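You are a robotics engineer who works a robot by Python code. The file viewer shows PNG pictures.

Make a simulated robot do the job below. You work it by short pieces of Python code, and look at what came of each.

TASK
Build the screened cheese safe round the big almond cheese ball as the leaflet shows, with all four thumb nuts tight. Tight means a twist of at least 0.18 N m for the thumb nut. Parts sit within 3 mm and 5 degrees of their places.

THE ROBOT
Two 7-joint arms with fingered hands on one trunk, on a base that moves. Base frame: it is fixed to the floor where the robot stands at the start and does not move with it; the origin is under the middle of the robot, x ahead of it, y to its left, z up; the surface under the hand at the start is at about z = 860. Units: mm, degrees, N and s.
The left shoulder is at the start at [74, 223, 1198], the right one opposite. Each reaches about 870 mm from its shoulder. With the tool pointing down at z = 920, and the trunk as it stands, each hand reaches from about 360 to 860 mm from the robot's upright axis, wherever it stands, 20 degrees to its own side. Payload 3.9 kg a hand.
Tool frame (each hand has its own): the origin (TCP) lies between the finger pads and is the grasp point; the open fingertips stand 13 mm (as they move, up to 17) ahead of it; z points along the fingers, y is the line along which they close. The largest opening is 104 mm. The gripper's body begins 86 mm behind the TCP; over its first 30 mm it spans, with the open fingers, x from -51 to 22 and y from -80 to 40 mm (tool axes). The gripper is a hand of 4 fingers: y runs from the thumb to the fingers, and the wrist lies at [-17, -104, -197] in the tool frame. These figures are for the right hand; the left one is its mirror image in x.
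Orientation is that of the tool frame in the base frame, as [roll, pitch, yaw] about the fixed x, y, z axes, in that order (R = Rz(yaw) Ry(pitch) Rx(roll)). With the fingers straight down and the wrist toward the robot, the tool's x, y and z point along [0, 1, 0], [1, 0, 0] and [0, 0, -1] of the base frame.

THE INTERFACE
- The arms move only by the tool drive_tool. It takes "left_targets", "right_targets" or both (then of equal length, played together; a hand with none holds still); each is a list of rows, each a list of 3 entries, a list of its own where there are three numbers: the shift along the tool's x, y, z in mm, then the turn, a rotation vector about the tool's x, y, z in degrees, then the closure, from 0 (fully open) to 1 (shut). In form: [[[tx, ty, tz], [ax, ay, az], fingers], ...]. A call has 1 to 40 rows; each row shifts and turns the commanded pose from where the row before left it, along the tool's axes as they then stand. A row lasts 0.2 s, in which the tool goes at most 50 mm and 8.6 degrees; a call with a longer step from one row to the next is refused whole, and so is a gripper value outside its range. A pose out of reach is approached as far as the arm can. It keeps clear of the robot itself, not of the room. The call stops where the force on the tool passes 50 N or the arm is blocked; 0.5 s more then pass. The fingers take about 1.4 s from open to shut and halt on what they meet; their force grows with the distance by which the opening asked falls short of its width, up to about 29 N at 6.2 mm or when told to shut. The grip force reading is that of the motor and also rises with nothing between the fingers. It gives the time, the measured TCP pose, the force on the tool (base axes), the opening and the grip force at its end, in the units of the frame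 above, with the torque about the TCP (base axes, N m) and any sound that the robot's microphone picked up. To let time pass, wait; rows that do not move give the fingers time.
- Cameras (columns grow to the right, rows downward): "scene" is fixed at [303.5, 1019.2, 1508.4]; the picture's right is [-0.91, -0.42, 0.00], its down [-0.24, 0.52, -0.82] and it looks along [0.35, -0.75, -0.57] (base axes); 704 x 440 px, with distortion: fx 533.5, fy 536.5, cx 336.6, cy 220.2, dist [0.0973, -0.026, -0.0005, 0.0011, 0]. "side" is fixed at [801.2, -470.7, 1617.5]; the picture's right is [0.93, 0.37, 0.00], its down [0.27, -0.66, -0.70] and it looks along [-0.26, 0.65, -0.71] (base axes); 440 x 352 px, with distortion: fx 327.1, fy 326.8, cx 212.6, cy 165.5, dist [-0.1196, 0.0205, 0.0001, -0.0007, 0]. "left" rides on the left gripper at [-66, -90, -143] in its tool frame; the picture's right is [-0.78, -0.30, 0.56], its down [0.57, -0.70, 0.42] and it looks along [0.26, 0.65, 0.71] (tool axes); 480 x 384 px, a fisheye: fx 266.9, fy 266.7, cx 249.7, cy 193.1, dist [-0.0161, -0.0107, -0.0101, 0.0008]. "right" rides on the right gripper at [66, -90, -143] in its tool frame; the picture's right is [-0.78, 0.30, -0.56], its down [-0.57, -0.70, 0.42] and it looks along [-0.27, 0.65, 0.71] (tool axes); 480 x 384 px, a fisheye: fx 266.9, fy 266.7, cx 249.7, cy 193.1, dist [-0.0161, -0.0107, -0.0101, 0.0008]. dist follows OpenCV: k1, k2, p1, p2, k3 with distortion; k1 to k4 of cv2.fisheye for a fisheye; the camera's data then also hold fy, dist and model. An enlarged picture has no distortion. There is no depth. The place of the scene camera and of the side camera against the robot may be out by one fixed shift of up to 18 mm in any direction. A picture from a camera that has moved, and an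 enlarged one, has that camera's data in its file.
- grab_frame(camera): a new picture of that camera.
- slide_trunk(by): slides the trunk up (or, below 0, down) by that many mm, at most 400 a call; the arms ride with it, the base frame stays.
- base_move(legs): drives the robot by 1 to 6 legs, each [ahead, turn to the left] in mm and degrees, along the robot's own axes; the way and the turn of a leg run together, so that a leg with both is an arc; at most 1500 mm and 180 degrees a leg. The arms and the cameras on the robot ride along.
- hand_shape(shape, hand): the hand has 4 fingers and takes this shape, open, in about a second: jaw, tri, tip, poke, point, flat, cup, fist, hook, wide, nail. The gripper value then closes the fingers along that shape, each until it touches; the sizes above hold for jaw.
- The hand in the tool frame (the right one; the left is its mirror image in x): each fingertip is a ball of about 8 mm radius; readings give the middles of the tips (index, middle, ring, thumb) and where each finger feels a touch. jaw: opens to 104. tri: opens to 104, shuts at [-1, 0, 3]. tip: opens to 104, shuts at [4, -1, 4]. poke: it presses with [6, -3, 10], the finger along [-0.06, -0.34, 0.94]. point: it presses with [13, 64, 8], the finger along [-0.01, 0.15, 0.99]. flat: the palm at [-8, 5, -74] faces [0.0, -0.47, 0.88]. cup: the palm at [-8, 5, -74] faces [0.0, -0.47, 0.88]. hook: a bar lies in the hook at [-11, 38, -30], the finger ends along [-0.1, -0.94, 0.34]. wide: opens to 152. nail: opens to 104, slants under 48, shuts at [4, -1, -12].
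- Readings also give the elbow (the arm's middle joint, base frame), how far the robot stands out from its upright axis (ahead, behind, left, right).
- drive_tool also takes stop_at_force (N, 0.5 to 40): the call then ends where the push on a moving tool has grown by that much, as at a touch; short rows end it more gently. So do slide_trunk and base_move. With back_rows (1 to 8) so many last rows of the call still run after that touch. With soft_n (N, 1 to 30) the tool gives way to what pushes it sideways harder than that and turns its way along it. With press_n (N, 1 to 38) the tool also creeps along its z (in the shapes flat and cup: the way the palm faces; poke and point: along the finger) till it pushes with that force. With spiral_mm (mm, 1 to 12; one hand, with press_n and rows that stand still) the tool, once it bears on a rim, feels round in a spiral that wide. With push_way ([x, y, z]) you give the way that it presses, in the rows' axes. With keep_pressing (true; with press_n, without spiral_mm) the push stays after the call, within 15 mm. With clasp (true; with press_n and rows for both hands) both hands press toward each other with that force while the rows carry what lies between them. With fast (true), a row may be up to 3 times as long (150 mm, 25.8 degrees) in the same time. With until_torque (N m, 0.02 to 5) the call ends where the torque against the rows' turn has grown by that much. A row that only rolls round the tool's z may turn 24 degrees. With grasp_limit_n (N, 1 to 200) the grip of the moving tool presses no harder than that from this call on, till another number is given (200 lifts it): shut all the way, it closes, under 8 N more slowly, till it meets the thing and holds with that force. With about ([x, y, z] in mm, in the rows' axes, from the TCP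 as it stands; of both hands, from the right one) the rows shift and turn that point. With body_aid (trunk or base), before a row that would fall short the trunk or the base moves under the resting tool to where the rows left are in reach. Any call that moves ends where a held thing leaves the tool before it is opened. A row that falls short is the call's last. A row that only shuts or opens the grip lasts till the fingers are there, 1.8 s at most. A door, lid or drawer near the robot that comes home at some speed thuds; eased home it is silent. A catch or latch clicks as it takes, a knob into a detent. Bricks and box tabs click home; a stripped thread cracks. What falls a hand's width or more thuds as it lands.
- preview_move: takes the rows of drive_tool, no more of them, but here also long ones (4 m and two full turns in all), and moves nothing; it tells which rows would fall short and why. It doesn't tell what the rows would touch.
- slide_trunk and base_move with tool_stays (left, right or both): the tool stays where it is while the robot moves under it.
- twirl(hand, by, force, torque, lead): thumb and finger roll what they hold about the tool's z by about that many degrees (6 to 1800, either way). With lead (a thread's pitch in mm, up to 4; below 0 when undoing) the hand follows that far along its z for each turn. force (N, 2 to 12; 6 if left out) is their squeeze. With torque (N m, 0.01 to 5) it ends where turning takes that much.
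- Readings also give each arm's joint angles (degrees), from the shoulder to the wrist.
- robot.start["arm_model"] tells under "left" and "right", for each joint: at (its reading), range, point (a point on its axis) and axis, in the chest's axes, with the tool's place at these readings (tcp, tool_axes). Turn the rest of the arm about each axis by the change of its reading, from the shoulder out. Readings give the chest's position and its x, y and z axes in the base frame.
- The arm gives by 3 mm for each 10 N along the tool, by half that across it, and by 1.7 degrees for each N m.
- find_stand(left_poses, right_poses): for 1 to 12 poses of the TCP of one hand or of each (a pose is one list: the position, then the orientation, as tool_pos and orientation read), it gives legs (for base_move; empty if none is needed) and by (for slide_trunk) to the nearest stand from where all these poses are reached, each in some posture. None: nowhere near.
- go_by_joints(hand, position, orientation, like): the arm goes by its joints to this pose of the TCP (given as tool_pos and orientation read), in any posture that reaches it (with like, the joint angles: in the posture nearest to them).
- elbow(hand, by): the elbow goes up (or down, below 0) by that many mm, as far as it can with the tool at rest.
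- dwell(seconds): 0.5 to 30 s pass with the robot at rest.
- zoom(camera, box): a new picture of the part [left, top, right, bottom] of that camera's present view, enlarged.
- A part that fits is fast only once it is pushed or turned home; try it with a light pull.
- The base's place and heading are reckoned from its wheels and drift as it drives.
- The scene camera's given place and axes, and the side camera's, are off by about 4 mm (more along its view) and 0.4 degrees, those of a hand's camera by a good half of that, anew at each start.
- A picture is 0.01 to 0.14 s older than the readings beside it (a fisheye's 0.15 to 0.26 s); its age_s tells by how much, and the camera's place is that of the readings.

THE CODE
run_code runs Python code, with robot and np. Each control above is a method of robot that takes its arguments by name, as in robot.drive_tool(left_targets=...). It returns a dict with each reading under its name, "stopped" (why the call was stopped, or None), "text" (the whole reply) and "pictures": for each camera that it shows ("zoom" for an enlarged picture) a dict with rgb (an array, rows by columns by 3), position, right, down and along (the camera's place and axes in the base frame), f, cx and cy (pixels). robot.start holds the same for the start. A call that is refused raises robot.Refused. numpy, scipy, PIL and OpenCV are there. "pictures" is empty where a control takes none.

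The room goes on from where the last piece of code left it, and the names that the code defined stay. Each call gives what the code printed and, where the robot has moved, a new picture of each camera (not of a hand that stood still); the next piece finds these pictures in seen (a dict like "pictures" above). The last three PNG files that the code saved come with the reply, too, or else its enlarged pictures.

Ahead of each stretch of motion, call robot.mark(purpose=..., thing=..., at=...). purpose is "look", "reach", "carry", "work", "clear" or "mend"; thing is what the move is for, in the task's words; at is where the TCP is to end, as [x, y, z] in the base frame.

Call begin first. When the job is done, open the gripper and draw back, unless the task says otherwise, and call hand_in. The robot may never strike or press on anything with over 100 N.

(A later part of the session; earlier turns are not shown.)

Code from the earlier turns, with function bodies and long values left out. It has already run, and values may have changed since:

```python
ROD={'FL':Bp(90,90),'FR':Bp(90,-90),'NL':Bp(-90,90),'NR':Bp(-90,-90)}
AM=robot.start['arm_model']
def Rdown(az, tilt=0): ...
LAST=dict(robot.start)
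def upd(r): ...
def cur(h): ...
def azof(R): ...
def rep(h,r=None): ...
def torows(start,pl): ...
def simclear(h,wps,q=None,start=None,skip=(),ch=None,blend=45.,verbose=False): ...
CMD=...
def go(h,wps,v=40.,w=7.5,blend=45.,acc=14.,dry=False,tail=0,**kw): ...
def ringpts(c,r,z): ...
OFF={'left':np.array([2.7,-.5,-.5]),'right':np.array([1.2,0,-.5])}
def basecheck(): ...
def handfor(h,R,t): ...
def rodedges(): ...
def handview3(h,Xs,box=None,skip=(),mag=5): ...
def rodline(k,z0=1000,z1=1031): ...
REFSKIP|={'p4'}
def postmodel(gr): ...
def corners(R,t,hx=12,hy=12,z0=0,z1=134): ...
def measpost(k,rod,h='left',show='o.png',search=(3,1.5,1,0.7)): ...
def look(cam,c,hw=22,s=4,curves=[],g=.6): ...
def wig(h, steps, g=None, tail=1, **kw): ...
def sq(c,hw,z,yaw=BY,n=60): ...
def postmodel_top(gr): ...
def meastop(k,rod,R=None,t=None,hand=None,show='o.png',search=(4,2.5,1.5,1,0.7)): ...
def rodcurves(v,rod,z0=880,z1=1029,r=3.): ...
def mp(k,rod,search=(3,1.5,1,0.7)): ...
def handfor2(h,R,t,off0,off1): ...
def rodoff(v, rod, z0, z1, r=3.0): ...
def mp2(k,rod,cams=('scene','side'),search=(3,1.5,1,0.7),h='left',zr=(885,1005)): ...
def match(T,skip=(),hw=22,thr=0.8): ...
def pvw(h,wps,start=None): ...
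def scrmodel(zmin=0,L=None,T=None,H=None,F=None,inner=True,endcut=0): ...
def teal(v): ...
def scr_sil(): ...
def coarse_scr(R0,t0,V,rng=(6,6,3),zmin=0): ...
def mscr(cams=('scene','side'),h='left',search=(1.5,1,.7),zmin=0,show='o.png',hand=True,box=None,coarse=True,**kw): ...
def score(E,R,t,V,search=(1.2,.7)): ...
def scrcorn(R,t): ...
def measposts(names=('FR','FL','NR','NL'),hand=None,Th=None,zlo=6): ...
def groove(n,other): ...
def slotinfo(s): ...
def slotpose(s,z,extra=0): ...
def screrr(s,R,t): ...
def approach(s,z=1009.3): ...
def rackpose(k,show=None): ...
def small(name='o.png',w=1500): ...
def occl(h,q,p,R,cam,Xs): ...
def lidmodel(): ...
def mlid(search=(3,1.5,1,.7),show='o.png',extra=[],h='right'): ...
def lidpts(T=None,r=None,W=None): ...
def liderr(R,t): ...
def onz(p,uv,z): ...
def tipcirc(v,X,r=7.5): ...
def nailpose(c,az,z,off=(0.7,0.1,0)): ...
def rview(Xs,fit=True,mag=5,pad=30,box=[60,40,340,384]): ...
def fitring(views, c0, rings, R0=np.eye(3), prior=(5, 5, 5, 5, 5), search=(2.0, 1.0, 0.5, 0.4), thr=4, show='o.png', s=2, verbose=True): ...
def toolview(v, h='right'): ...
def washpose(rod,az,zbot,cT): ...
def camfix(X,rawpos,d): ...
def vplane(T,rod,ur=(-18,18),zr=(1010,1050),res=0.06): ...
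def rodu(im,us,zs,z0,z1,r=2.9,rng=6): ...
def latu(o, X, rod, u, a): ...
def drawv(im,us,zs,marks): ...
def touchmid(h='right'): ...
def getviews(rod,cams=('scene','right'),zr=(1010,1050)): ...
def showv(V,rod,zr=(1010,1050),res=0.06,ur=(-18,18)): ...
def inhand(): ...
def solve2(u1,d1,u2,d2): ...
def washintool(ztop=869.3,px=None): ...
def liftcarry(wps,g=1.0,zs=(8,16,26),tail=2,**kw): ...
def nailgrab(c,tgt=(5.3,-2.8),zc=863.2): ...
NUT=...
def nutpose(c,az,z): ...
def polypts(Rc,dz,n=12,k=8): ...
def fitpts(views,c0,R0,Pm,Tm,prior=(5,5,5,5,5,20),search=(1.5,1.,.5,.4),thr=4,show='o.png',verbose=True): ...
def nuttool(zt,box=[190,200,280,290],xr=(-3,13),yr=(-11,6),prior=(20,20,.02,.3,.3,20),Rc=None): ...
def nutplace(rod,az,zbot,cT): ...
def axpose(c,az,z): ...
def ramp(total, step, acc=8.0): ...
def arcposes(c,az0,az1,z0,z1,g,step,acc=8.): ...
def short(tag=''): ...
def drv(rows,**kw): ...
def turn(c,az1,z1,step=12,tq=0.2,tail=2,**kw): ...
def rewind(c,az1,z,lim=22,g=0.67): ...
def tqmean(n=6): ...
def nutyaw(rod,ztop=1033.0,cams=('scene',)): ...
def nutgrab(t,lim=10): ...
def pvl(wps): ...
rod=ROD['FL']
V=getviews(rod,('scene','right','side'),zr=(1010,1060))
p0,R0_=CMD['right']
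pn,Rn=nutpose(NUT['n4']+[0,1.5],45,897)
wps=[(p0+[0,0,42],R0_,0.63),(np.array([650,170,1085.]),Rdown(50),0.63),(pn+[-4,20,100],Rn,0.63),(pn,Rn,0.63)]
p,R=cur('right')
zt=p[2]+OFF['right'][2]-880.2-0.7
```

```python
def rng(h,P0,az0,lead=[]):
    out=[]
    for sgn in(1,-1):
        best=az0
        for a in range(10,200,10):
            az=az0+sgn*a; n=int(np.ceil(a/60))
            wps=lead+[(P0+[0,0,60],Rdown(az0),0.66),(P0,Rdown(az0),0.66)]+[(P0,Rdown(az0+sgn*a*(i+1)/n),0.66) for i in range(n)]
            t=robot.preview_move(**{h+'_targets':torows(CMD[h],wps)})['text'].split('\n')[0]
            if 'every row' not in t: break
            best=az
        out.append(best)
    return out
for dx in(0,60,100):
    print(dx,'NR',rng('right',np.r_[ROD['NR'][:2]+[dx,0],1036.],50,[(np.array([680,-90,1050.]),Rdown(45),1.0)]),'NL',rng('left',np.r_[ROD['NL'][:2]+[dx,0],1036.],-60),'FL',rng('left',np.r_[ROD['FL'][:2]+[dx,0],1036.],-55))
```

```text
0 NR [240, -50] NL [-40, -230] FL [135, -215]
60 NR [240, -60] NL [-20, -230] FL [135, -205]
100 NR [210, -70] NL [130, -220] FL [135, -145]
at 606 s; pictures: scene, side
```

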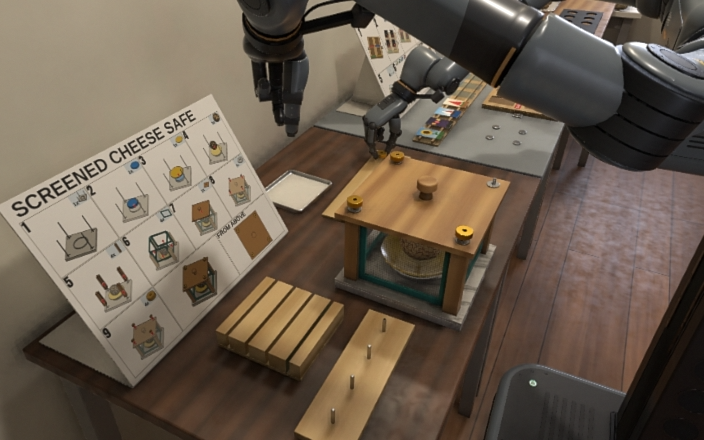

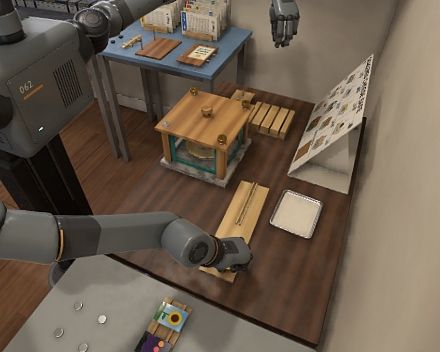

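```python
cT=np.array([3.2,-1.2,0.5]); rod=ROD['NR']
pe,Re=nutplace(rod,52,1038,cT); print(pe)
wps=[(np.array([660,-70,1000.]),Rdown(46),1.0),(np.array([520,60,1088.]),Rdown(50),1.0),(pe+[0,0,28],Re,1.0),(pe,Re,1.0)]
simclear('right',[(CMD['right'][0]+[0,0,26],CMD['right'][1],1.0)]+wps)
robot.mark(purpose='carry',thing='thumb nut',at=pe.round().tolist())
r=liftcarry(wps,zs=(5,14,28))
V=getviews(rod,('scene','right','side'),zr=(1010,1065)); o_=showv(V,rod,zr=(1005,1065),res=.07,ur=(-20,20))
```

```text
[ 389.54  176.69 1053.  ]
 clear [(71, 'rodNR', 'knuck', [390.0, 177.0, 1053.0]), (82, 'lid', 'knuck', [390.0, 177.0, 1053.0]), (89, 'knob', 'knuck', [390.0, 177.0, 1053.0])] 
  end q [102.  32. -91. 133.  51. -59.  86.] el [ 435. -242. 1338.] margins [66. 55. 44.  9. 90. 56. 86.]
right t 611.2 pos [ 388.9  177.4 1053.7] az 51.80 zax [-0.16  0.12] F [-0.1, -0.2, -0.9] T [0.02, -0.02, 0.01] w 19.1 gf 9.5 stop None
   q [103.3, 32.6, -91.3, 133.3, 52.2, -58.7, 86.2] el [434.8, -243.4, 1338.9] chest [64.3, 1.8, 1240.3] tips [[8.5, 14.7, 3.9], [-10.9, -2.9, -56.6], [-29.7, -3.9, -63.8], [-0.8, -19.1, 1.9]]
   > left_mean force: [0.04, 0.06, 0.06]
   > right_mean force: [-0.06, -0.18, -0.46]
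   > right_touch: [[8.3, 9.8, 3.9], -, -, [0.3, -12.7, 2.8]]
   > right joints allow a turn about the tool's z of: [100.0, -40.0]
   > stops so far: 1, the hardest at 57 N
   cmd [ 389.54  176.69 1053.  ] meas-cmd [-0.64  0.71  0.7 ]
scene u [-0.99 -0.1 ]
right u [ 0.28 -0.96]
side u [0.84 0.54]
at 611 s; pictures: scene, right, side, o.png
```

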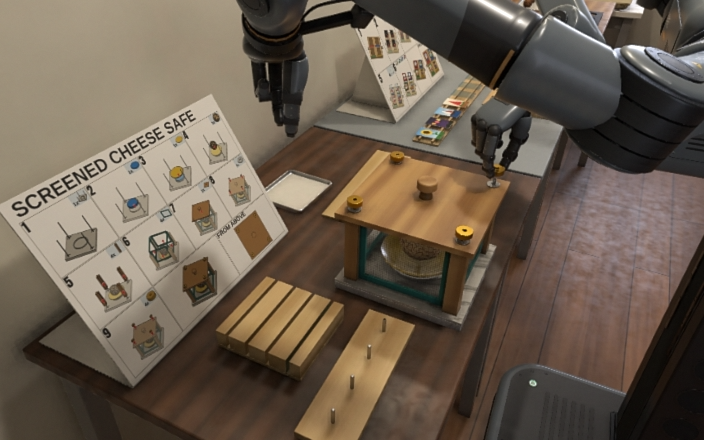

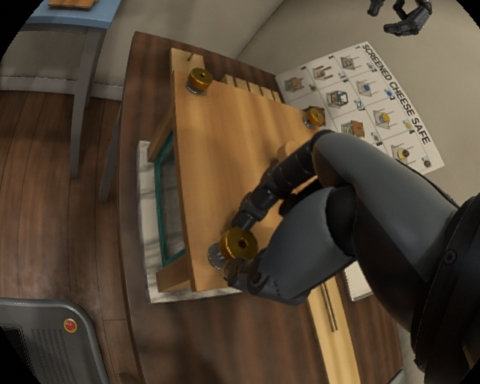

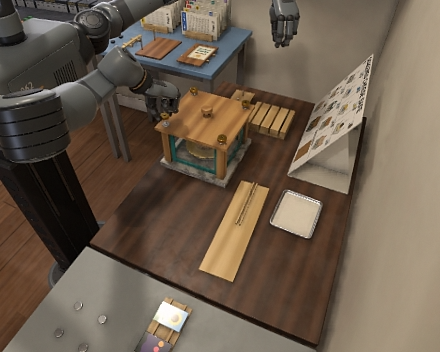

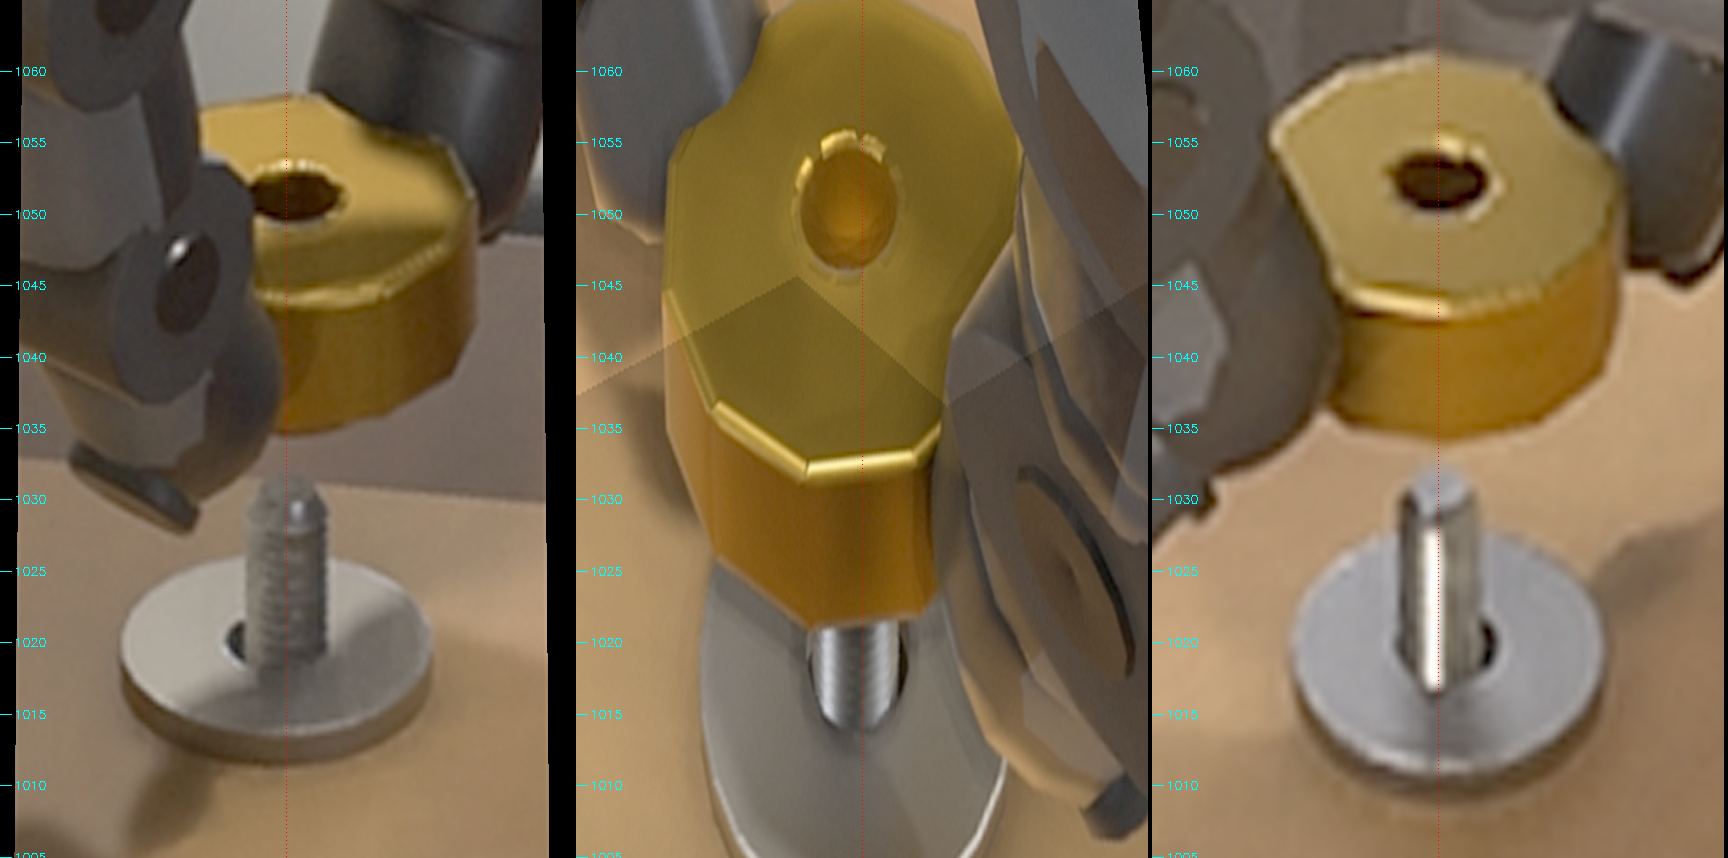

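```python
robot.mark(purpose='carry',thing='thumb nut',at=[390,176,1038])
r=wig('right',[([0.2,-0.3,-3.3],[0,0,0]),([0,0,-3.3],[0,0,0])]+[([0,0,-1.7],[0,0,0])]*3+[([0,0,-0.9],[0,0,0])]*6,tail=0,stop_at_force=2.5)
V=getviews(rod,('scene','right','side'),zr=(1010,1060)); o_=showv(V,rod,zr=(1005,1060),res=.07,ur=(-20,20))
```

```text
resync; cmd was [ 389.74  176.39 1035.9 ]
right t 614.0 pos [ 390.1  175.6 1038.7] az 51.80 zax [-0.16  0.12] F [0.9, 0.1, 0.8] T [0.01, 0.0, -0.04] w 19.2 gf 9.9 stop stopped in row 11 (right hand): the force on the tool changed by as much as was asked; the commanded pose now lies on the row's line, as far along as the tool got
   q [101.5, 31.6, -93.0, 132.6, 49.1, -58.6, 87.0] el [435.2, -242.9, 1330.5] chest [64.4, 1.5, 1240.3] tips [[8.4, 13.8, 4.1], [-10.9, -2.9, -56.6], [-29.7, -3.9, -63.8], [0.0, -19.7, 3.2]]
   > right_touch: [[7.9, 8.8, 3.9], -, -, [0.9, -14.0, 2.4]]
   > right joints allow a turn about the tool's z of: [100.0, -40.0]
   > stops so far: 1, the hardest at 57 N
   > stopped in row 11 (right hand): the force on the tool changed by as much as was asked; the commanded pose now lies on the row's line, as far along as the tool got
   cmd [ 390.35  176.46 1038.23] meas-cmd [-0.25 -0.86  0.47]
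scene u [-0.99 -0.1 ]
right u [ 0.29 -0.96]
side u [0.84 0.54]
at 614 s; pictures: scene, right, side, o.png
```

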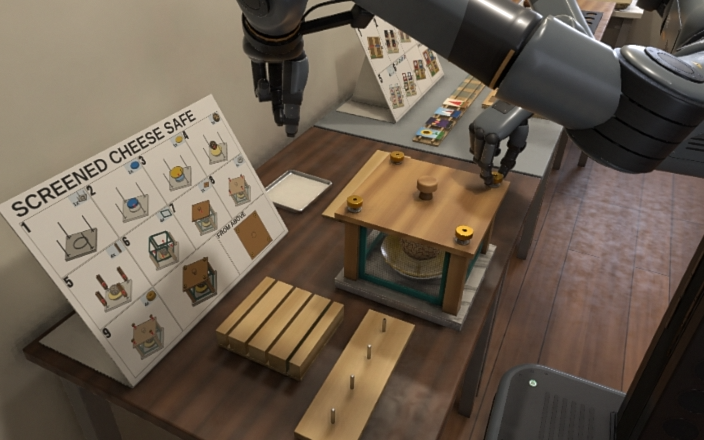

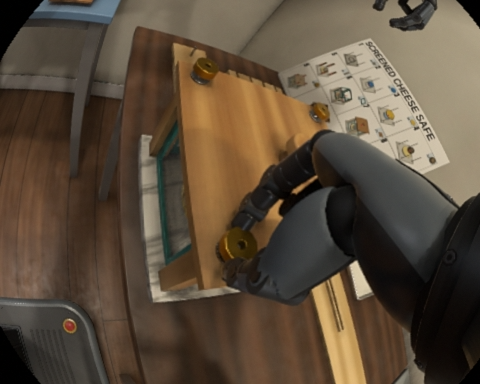

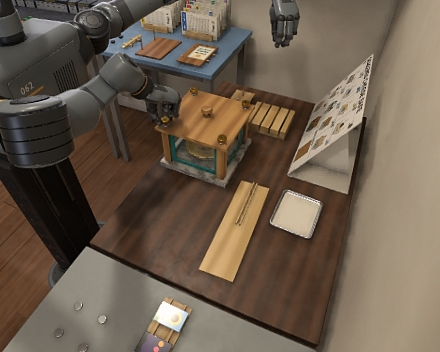

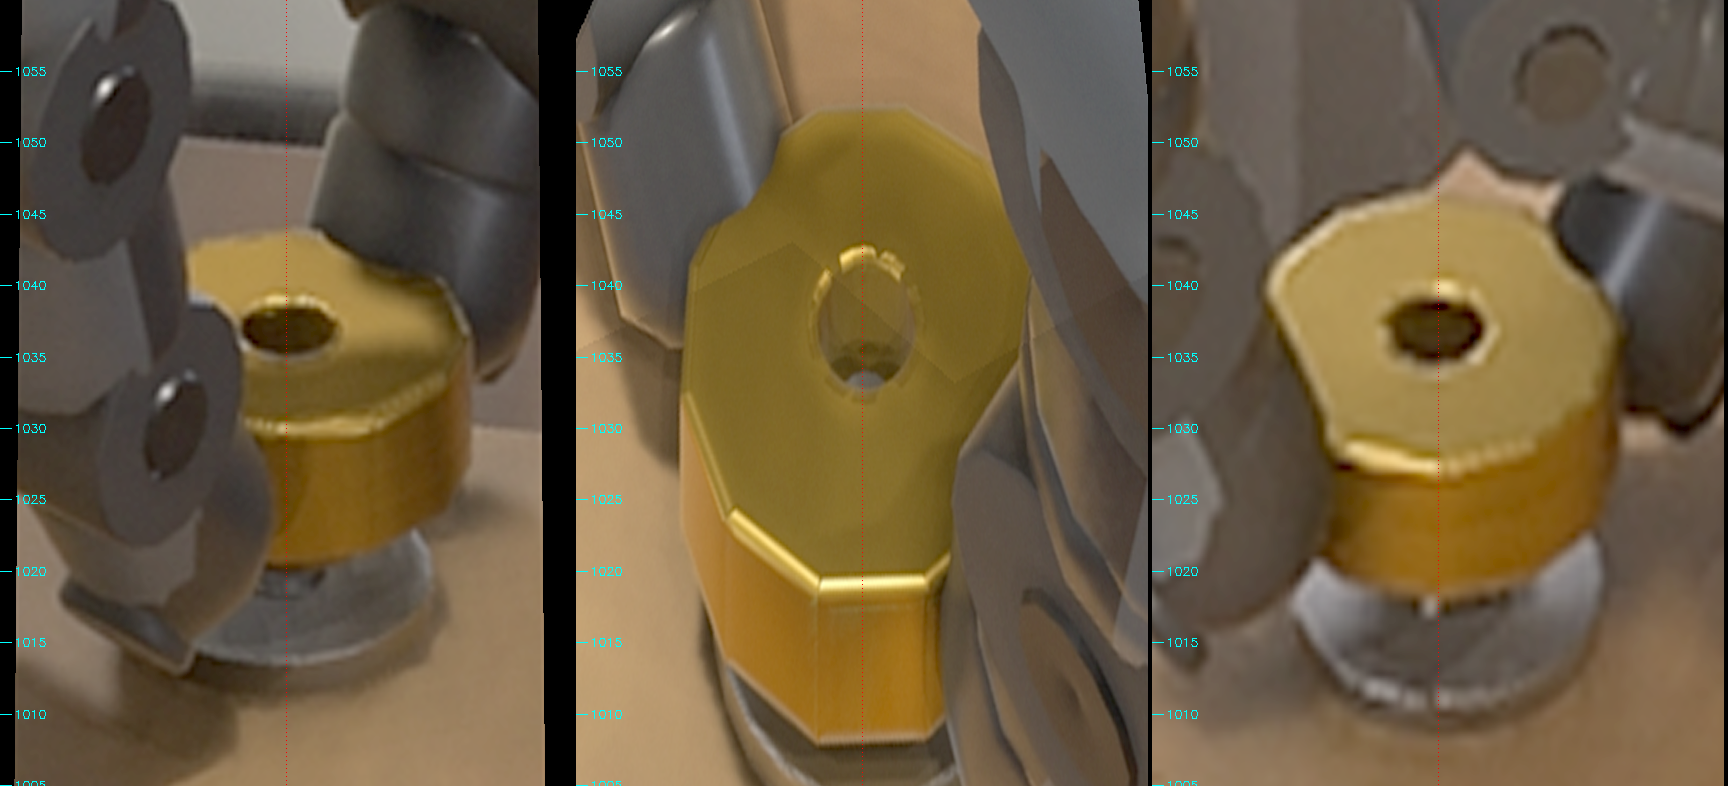

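```python
cR=np.array([386.5,177.6]); CN=np.array([3.9,-0.7,0.]); zc=1037.3
q,st=simclear('right',[(*axpose(cR,a,zc),1.0) for a in(30,10,-10)],skip=('rodNR',))
for a0,a1 in((-10,20),(20,50),(50,80),(80,110),(110,140),(140,170),(170,200)):
    print(a1,end=''); q,st=simclear('right',[(*axpose(cR,a,zc),1.0) for a in(a1,)],q=q,start=st,skip=('rodNR',))
print(AM['right']['range'])
```

```text
clear [(66, 'lid', 'knuck', [389.0, 175.0, 1037.0]), (74, 'post2', 'knuck', [389.0, 175.0, 1037.0]), (80, 'knob', 'knuck', [390.0, 176.0, 1039.0])] 
  end q [ 104.   11.  -85.  122.   70. -101.  142.] el [ 429. -134. 1315.] margins [66. 34. 54. 11. 94. 14. 30.]
20 clear [(66, 'lid', 'knuck', [387.0, 174.0, 1037.0]), (74, 'post2', 'knuck', [387.0, 174.0, 1037.0]), (90, 'knob', 'knuck', [388.0, 174.0, 1037.0])] 
  end q [103.  21. -90. 130.  55. -83. 117.] el [ 437. -186. 1327.] margins [66. 34. 57. 14. 95. 15. 32.]
50 clear [(66, 'lid', 'knuck', [389.0, 174.0, 1037.0]), (74, 'post2', 'knuck', [389.0, 174.0, 1037.0]), (79, 'knob', 'knuck', [390.0, 176.0, 1037.0])] 
  end q [101.  31. -93. 133.  48. -60.  89.] el [ 437. -238. 1329.] margins [ 67.  45.  54.  11. 110.  33.  56.]
80 clear [(66, 'lid', 'knuck', [390.0, 176.0, 1037.0]), (74, 'post2', 'knuck', [390.0, 176.0, 1037.0]), (76, 'knob', 'knuck', [390.0, 177.0, 1037.0])] 
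  end q [104.  36. -96. 130.  62. -36.  52.] el [ 429. -259. 1348.] margins [ 66.  55.  51.  11. 102.  56.  85.]
110 clear [(66, 'lid', 'knuck', [390.0, 178.0, 1037.0]), (74, 'post2', 'knuck', [390.0, 178.0, 1037.0]), (76, 'knob', 'knuck', [390.0, 178.0, 1037.0])] 
  end q [103.  34. -88. 120. 106. -35. -10.] el [ 432. -248. 1343.] margins [ 61.  57.  50.  14.  58.  80. 122.]
140 clear [(66, 'lid', 'knuck', [390.0, 180.0, 1037.0]), (74, 'post2', 'knuck', [390.0, 180.0, 1037.0]), (81, 'knob', 'knuck', [390.0, 180.0, 1037.0])] 
  end q [ 93.  25. -77. 105. 122. -59. -51.] el [ 444. -219. 1287.] margins [ 68.  48.  60.  25.  42.  56. 121.]
170 clear [(66, 'lid', 'knuck', [388.0, 181.0, 1037.0]), (75, 'post2', 'knuck', [388.0, 181.0, 1037.0]), (93, 'knob', 'knuck', [388.0, 181.0, 1037.0])] 
  end q [ 92.  14. -72.  91. 127. -82. -78.] el [ 441. -167. 1267.] margins [77. 37. 71. 40. 37. 33. 94.]
200 clear [(66, 'lid', 'knuck', [386.0, 182.0, 1037.0]), (75, 'post2', 'knuck', [386.0, 182.0, 1037.0]), (82, 'knob', 'thumb', [385.0, 181.0, 1037.0])] 
  end q [  95.    4.  -71.   81.  126. -100. -101.] el [ 427. -115. 1264.] margins [75. 27. 75. 54. 36. 15. 71.]
[[-66.0, 170.0], [-23.0, 147.0], [-147.0, 147.0], [2.0, 144.0], [-164.0, 164.0], [-115.0, 115.0], [-172.0, 172.0]]
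at 614 s; pictures: none, as the robot has not moved
```

```python
robot.mark(purpose='work',thing='thumb nut',at=[388,174,1034])
zc=1037.6
r=turn(cR,2,zc,step=12,tq=0.15,tail=0)
if not r['stopped']:
    zc=1036.6
    r=rewind(cR,172,zc,lim=14)
    zc-=0.47
    r=turn(cR,2,zc,step=14,tq=0.15)
V=getviews(rod,('scene','right'),zr=(1010,1060)); o_=showv(V,rod,zr=(1005,1060),res=.07,ur=(-20,20))
```

```text
turn t 615.7 pos [ 387.7  173.5 1037.8] az 1.8 F None T [0.01, -0.04, 0.0] w 19.0 gf 9.7 touch [[7.4, 9.7, 4.0], [0.5, -14.5, 3.1]] | stop None []
rew t 620.9 pos [ 386.2  181.1 1036.7] az 171.9 F [-1.14, -0.44, -0.11] T [0.03, 0.0, -0.05] w 18.6 gf 14.1 touch [[7.0, 11.1, 4.5], [0.9, -13.2, 2.3]] | stop None []
turn t 624.5 pos [ 387.4  173.2 1035.2] az 1.9 F [0.63, -0.3, 0.53] T [0.0, 0.05, 0.07] w 18.4 gf 6.7 touch [[7.8, 9.9, 4.1], [2.8, -14.1, 3.5]] | stop None []
scene u [-0.99 -0.1 ]
right u [-0.55 -0.83]
at 625 s; pictures: scene, right, side, o.png
```

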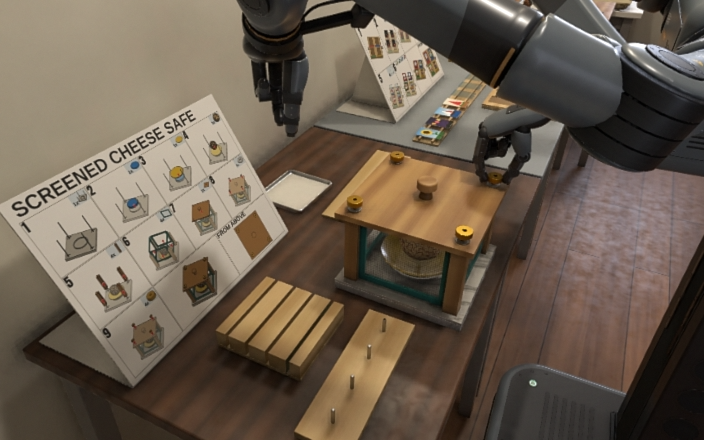

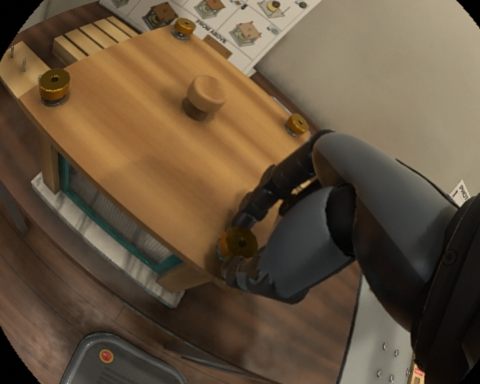

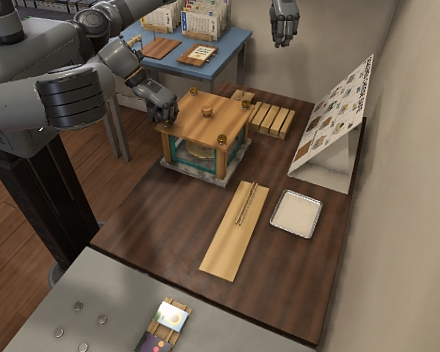

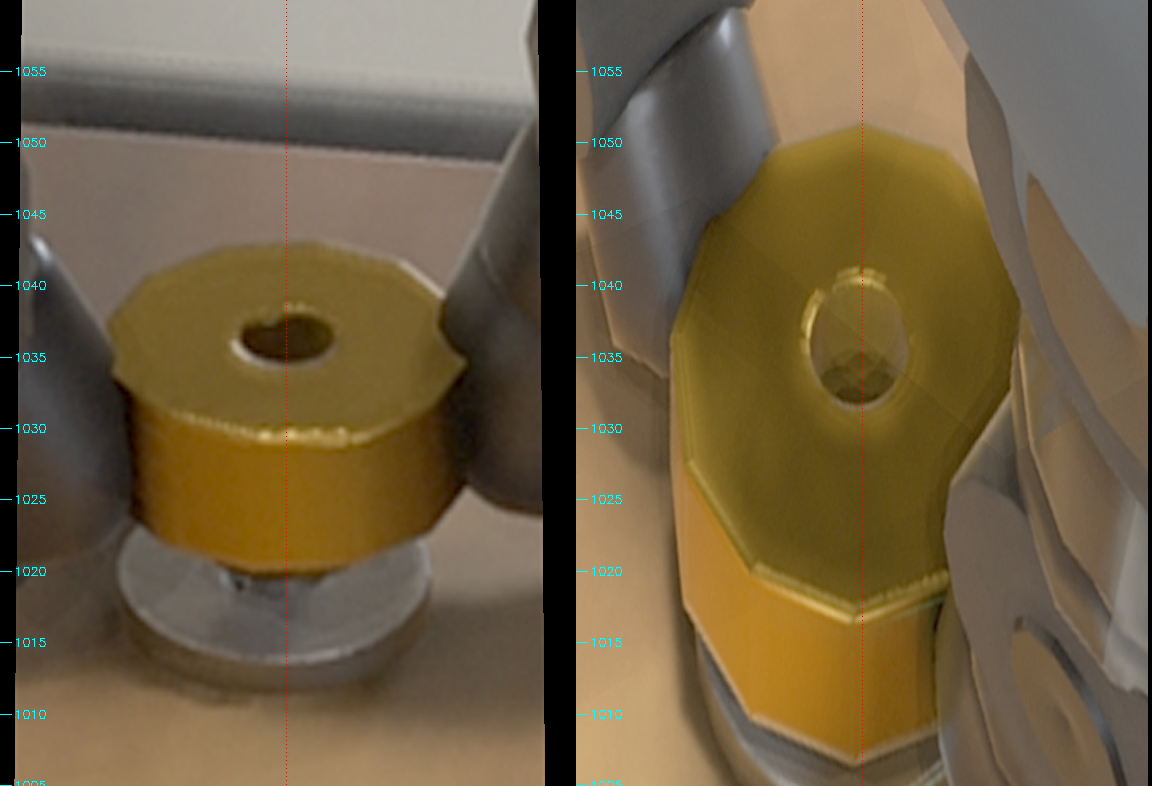

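```python
def nutz(rod,cam='scene',z0=1035):
    V=getviews(rod,(cam,),zr=(1020,1045)); best=None
    for z in np.arange(z0-3,z0+3.1,1.):
        Pm=ringpts([0,0],3.15,0)[:-1]; Tm=np.c_[-Pm[:,1],Pm[:,0],0*Pm[:,0]]/3.15
        t,R,n=fitpts(list(V.values()),[rod[0],rod[1],z],np.eye(3),Pm,Tm,prior=(.3,.01,3,.01,.01,.01),search=(.6,.4),thr=12,show=None,verbose=False)
        if best is None or n>best[0]: best=(n,t[2].round(2))
    return best
for i in range(6):
    r=rewind(cR,172,max(zc,1033.9),lim=14)
    if r['stopped']: break
    zc-=0.47
    r=turn(cR,2,max(zc,1033.7),step=14,tq=0.15,tail=0)
    print('   nut top',nutz(rod,z0=zc-0.5))
    if r['stopped']: break
V=getviews(rod,('scene','right'),zr=(1010,1060)); o_=showv(V,rod,zr=(1005,1060),res=.07,ur=(-20,20))
```

```text
rew t 629.5 pos [ 386.8  182.6 1036.1] az 172.0 F [-0.21, -0.02, -0.11] T [0.02, 0.04, 0.02] w 20.3 gf 6.4 touch [[6.2, 13.7, 3.8], [1.9, -11.4, 2.8]] | stop None []
turn t 632.9 pos [ 386.4  173.6 1035.1] az 2.0 F None T [0.0, 0.03, 0.03] w 18.3 gf 14.1 touch [[6.2, 11.0, 3.6], [1.1, -12.5, 3.3]] | stop None []
   nut top (71, np.float64(1035.92))
rew t 638.2 pos [ 387.6  180.2 1035.7] az 171.8 F [-0.68, -0.8, -0.12] T [0.0, 0.06, -0.02] w 20.9 gf 13.9 touch [[5.7, 14.0, 3.8], [-0.3, -11.7, 2.1]] | stop None []
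turn t 641.4 pos [ 388.2  171.9 1035.9] az 2.2 F None T [-0.02, 0.05, 0.05] w 20.2 gf 14.2 touch [[7.2, 10.2, 3.8], [0.2, -13.3, 2.6]] | stop None []
   nut top (62, np.float64(1035.49))
rew t 647.2 pos [ 388.6  180.6 1036.5] az 171.8 F [-0.07, -0.44, 0.1] T [-0.02, 0.02, 0.02] w 18.0 gf 6.1 touch [[6.8, 12.5, 4.5], [1.2, -11.1, 3.0]] | stop None []
turn t 650.6 pos [ 386.1  173.2 1036.2] az 2.4 F None T [0.0, 0.04, 0.03] w 19.2 gf 13.9 touch [[6.2, 11.3, 4.1], [0.2, -12.7, 2.7]] | stop None []
   nut top (64, np.float64(1034.99))
rew t 656.4 pos [ 387.9  180.5 1036.2] az 172.0 F [-0.13, -0.43, 0.07] T [-0.01, -0.02, -0.04] w 23.4 gf 6.4 touch [[6.4, 13.9, 4.1], [0.7, -11.5, 2.4]] | stop None []
turn t 659.7 pos [ 387.4  173.6 1036. ] az 2.1 F None T [-0.03, 0.07, 0.06] w 21.0 gf 13.7 touch [[6.7, 10.8, 3.0], [0.8, -12.9, 2.9]] | stop None []
   nut top (63, np.float64(1034.5))
rew t 665.4 pos [ 387.6  180.5 1035.1] az 172.0 F [-0.32, -0.42, -0.11] T [-0.01, 0.02, 0.0] w 22.4 gf 11.6 touch [[5.6, 14.9, 3.6], [-0.2, -9.9, 1.7]] | stop None []
turn t 668.9 pos [ 387.1  170.9 1037.2] az 2.4 F None T [-0.03, 0.05, 0.07] w 21.3 gf 14.0 touch [[6.9, 9.6, 3.4], [-0.1, -12.2, 3.1]] | stop None []
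   nut top (64, np.float64(1034.1))
rew t 674.9 pos [ 389.2  179.8 1035.9] az 171.9 F [-0.02, -0.31, 0.13] T [-0.01, 0.03, 0.02] w 21.5 gf 6.3 touch [[5.0, 14.8, 3.9], [1.4, -10.0, 2.0]] | stop None []
turn t 678.1 pos [ 387.1  172.7 1036.1] az 2.4 F None T [0.02, 0.08, 0.07] w 20.7 gf 13.6 touch [[5.9, 10.7, 3.5], [0.3, -11.6, 2.9]] | stop None []
   nut top (71, np.float64(1033.6))
scene u [-0.99 -0.1 ]
right u [-0.52 -0.85]
at 678 s; pictures: scene, side, o.png
```

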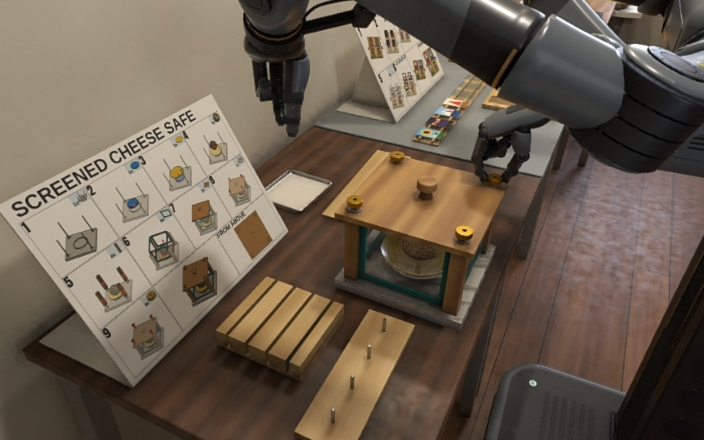

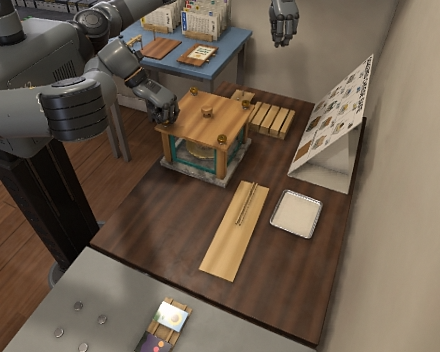

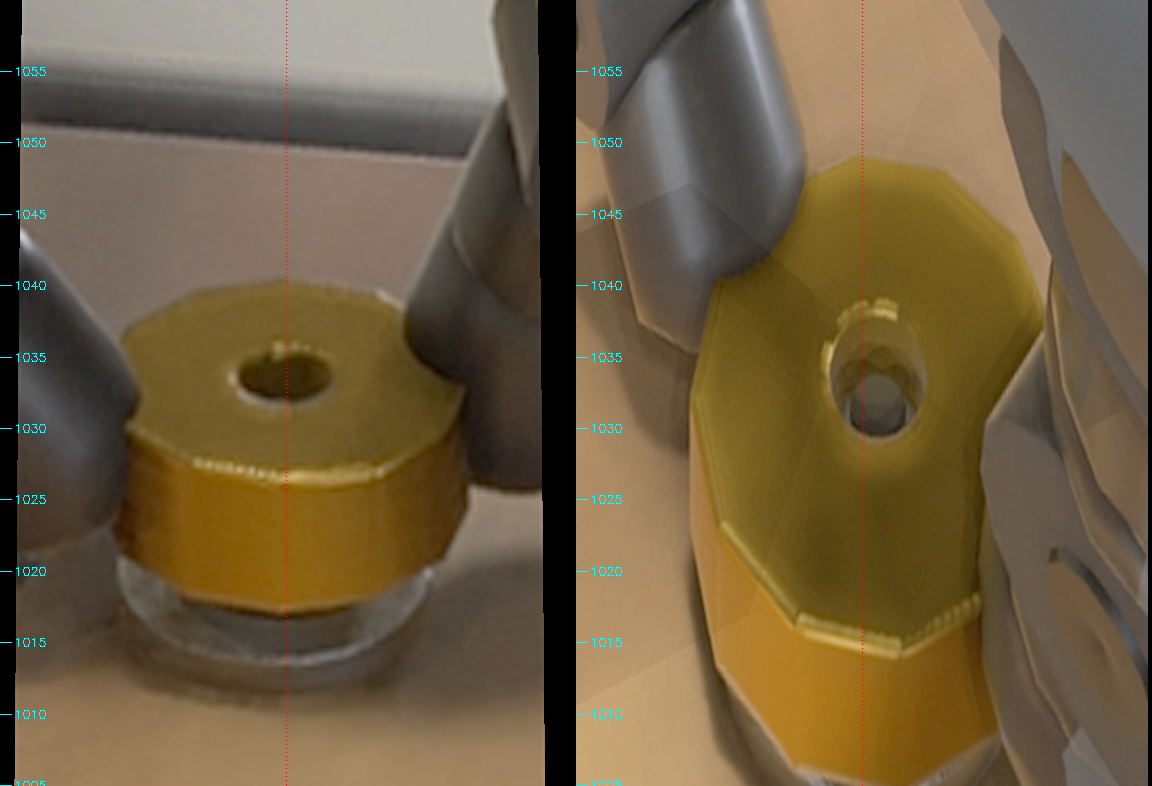

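```python
zc=1032.4
for i in range(2):
    r=rewind(cR,172,zc,lim=24)
    if r['stopped']: break
    r=turn(cR,2,zc-0.2,step=12 if i==0 else 8,tq=0.14,tail=0)
    print('   nut top',nutz(rod,z0=1033))
    if r['stopped'] or LAST['right_torque'][2]>0.13: break
rep('right'); print(CMD['right'][0],azof(CMD['right'][1]))
V=getviews(rod,('scene','right'),zr=(1010,1060)); o_=showv(V,rod,zr=(1005,1060),res=.07,ur=(-20,20))
```

```text
rew t 683.8 pos [ 389.3  179.  1034.8] az 171.9 F [-0.6, -0.77, 0.07] T [-0.02, 0.04, 0.0] w 22.8 gf 18.6 touch [[6.0, 15.0, 4.7], [0.4, -9.7, 2.9]] | stop None []
turn t 687.4 pos [ 387.5  177.3 1034.6] az 2.6 F None T [0.0, 0.06, 0.04] w 18.4 gf 24.1 touch [[4.8, 11.9, 2.3], [-1.4, -11.9, 2.4]] | stop None []
   nut top (69, np.float64(1033.76))
rew t 693.3 pos [ 390.8  180.2 1033.5] az 172.0 F [-0.53, -0.65, 0.19] T [-0.04, 0.04, -0.04] w 18.9 gf 24.4 touch [[7.0, 14.5, 4.2], [-1.9, -8.7, 2.1]] | stop None []
turn t 698.7 pos [ 389.   171.  1035.2] az 19.9 F None T [0.0, 0.01, 0.09] w 17.5 gf 24.1 touch [[7.3, 11.9, 3.4], [0.2, -11.6, 2.3]] | stop stopped in row 21 (right hand): the torque grew by the amount asked; the commanded pose is now the measured one []
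   nut top (64, np.float64(1033.34))
right t 698.7 pos [ 389.   171.  1035.2] az 19.90 zax [-0.64  0.3 ] F [-3.6, -2.5, -1.2] T [0.0, 0.01, 0.09] w 17.5 gf 24.1 stop stopped in row 21 (right hand): the torque grew by the amount asked; the commanded pose is now the measured one
   q [103.2, 21.7, -90.2, 130.4, 55.0, -82.3, 117.3] el [435.9, -190.3, 1325.9] chest [64.3, -1.0, 1239.0] tips [[8.9, 16.0, 3.0], [-10.6, -2.5, -57.6], [-30.1, -4.6, -64.0], [-1.9, -15.5, 3.4]]
   > right_touch: [[7.3, 11.9, 3.4], -, -, [0.2, -11.6, 2.3]]
   > right joints allow a turn about the tool's z of: [70.0, -70.0]
   > stops so far: 1, the hardest at 57 N
   > stopped in row 21 (right hand): the torque grew by the amount asked; the commanded pose is now the measured one
[ 389.93  172.27 1034.22] 19.793458361955977
scene u [-0.99 -0.1 ]
right u [-0.24 -0.97]
at 699 s; pictures: scene, right, side, o.png
```

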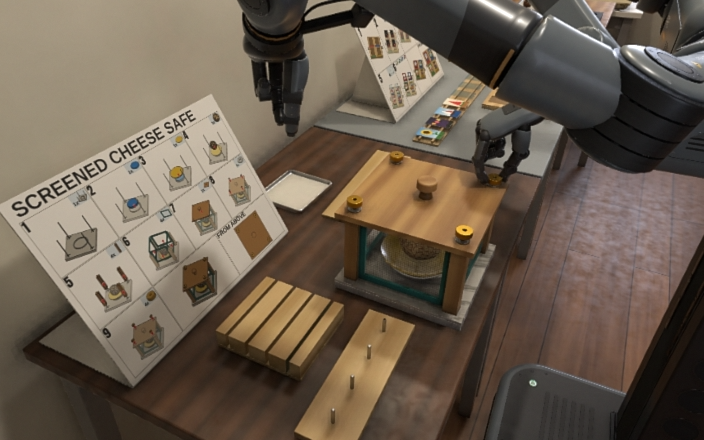

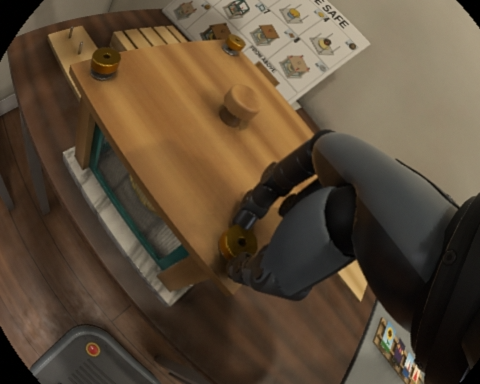

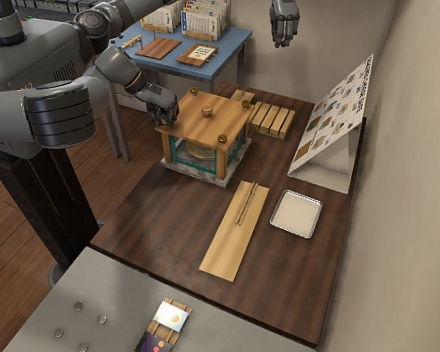

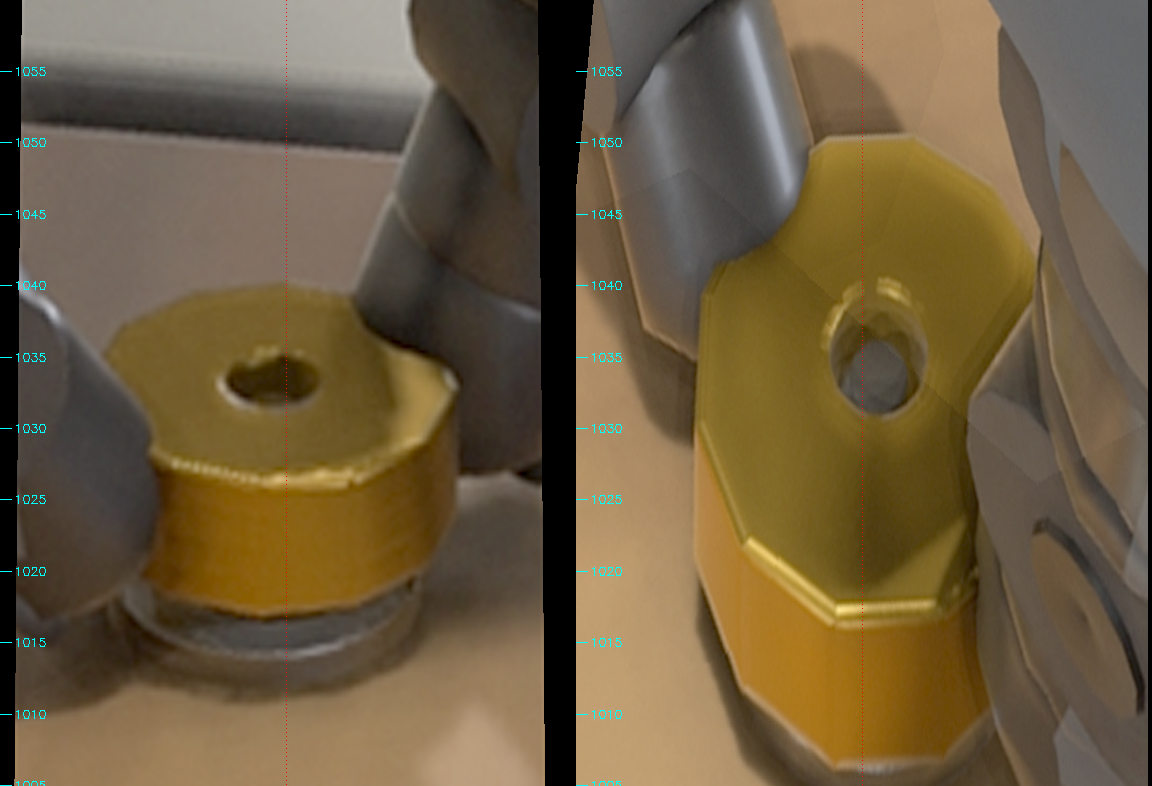

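```python
basecheck()
def nutxyz(rod,z0=1034):
    V=getviews(rod,('scene','side'),zr=(1020,1045)); best=None; Pm=ringpts([0,0],3.15,0)[:-1]; Tm=np.c_[-Pm[:,1],Pm[:,0],0*Pm[:,0]]/3.15
    for z in np.arange(z0-2,z0+2.1,1.):
      for dx in(-1.2,0,1.2):
        t,R,n=fitpts(list(V.values()),[rod[0]+dx,rod[1],z],np.eye(3),Pm,Tm,prior=(3,3,3,.01,.01,.01),search=(1,.6,.4),thr=12,show=None,verbose=False)
        if best is None or n>best[0]: best=(n,t.round(2))
    return best
for k,z0 in(('FR',1033),('FL',1037),('NL',1037),('NR',1033)): b=nutxyz(ROD[k],z0); print(k,b,b[1][:2]-ROD[k][:2])
```

```text
scene 2 median shift [ 0.42 -1.    0.  ] spread [0.5  0.22 0.  ]
side 3 median shift [1.13 0.12 0.  ] spread [0.2  0.44 0.  ]
FR (124, array([ 568.3 ,  168.  , 1032.96])) [ 1.07 -0.33]
FL (130, array([ 576.94,  347.85, 1037.43])) [ 0.32 -0.23]
NL (108, array([ 397.1 ,  356.54, 1037.1 ])) [ 0.23 -0.93]
NR (77, array([ 388.59,  176.88, 1032.82])) [ 1.11 -0.84]
at 699 s; pictures: 3377_zoom.png, 3378_zoom.png, 3379_zoom.png
```

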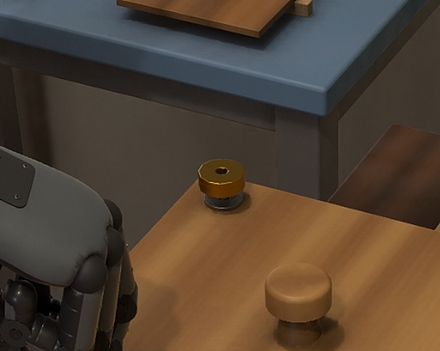

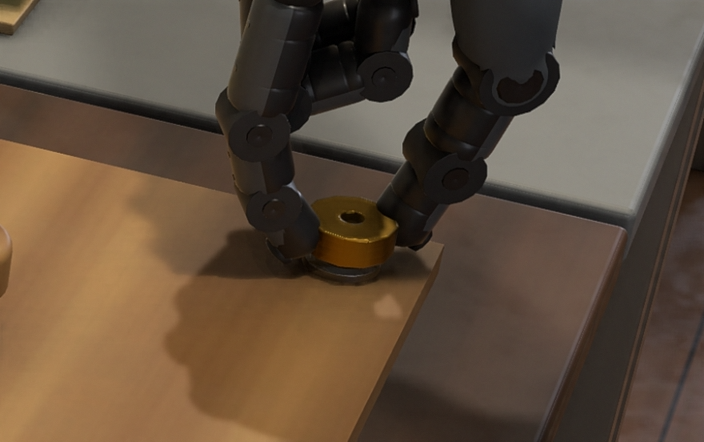

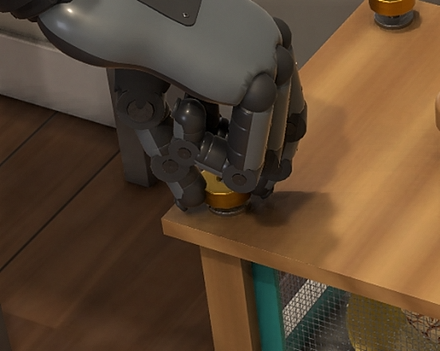

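```python
cR=np.array([387.3,176.8]); zc=1032.6
r=rewind(cR,72,zc,lim=200); T0=LAST['right_torque'][2]
r=turn(cR,0,zc,step=4,tq=0.28-T0,tail=0)
rep('right')
r2=upd(robot.dwell(seconds=0.5)); print(LAST['right_torque'],LAST['right_mean force'])
V=getviews(rod,('scene','right'),zr=(1010,1060)); o_=showv(V,rod,zr=(1005,1060),res=.07,ur=(-20,20))
```

```text
rew t 702.2 pos [ 390.8  175.8 1032.5] az 71.9 F [-0.29, -0.06, 0.18] T [0.01, -0.04, -0.1] w 20.2 gf 28.3 touch [[7.2, 10.0, 2.8], [0.2, -13.2, 1.8]] | stop None []
turn t 708.3 pos [ 388.9  173.4 1032.2] az 12.2 F None T [0.04, -0.01, 0.4] w 16.0 gf 29.2 touch [[6.1, 11.2, 4.2], [3.0, -13.1, 2.0]] | stop stopped in row 17 (right hand): the torque grew by the amount asked; the commanded pose is now the measured one []
right t 708.3 pos [ 388.9  173.4 1032.2] az 12.20 zax [-0.02  0.1 ] F [2.5, -0.4, 0.5] T [0.04, -0.01, 0.4] w 16.0 gf 29.2 stop stopped in row 17 (right hand): the torque grew by the amount asked; the commanded pose is now the measured one
   q [102.5, 18.1, -89.2, 128.3, 57.1, -88.7, 123.6] el [434.3, -175.2, 1317.7] chest [63.8, -0.6, 1240.8] tips [[7.6, 13.4, 3.4], [-11.1, -2.1, -56.4], [-30.0, -4.4, -64.1], [-0.8, -17.8, 1.9]]
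   > right_touch: [[6.1, 11.2, 4.2], -, -, [3.0, -13.1, 2.0]]
   > right joints allow a turn about the tool's z of: [60.0, -80.0]
   > stops so far: 1, the hardest at 57 N
   > stopped in row 17 (right hand): the torque grew by the amount asked; the commanded pose is now the measured one
[0.09, -0.05, 0.39] [2.58, -0.45, 0.47]
scene u [-0.99 -0.1 ]
right u [-0.38 -0.92]
at 709 s; pictures: scene, right, side, o.png
```

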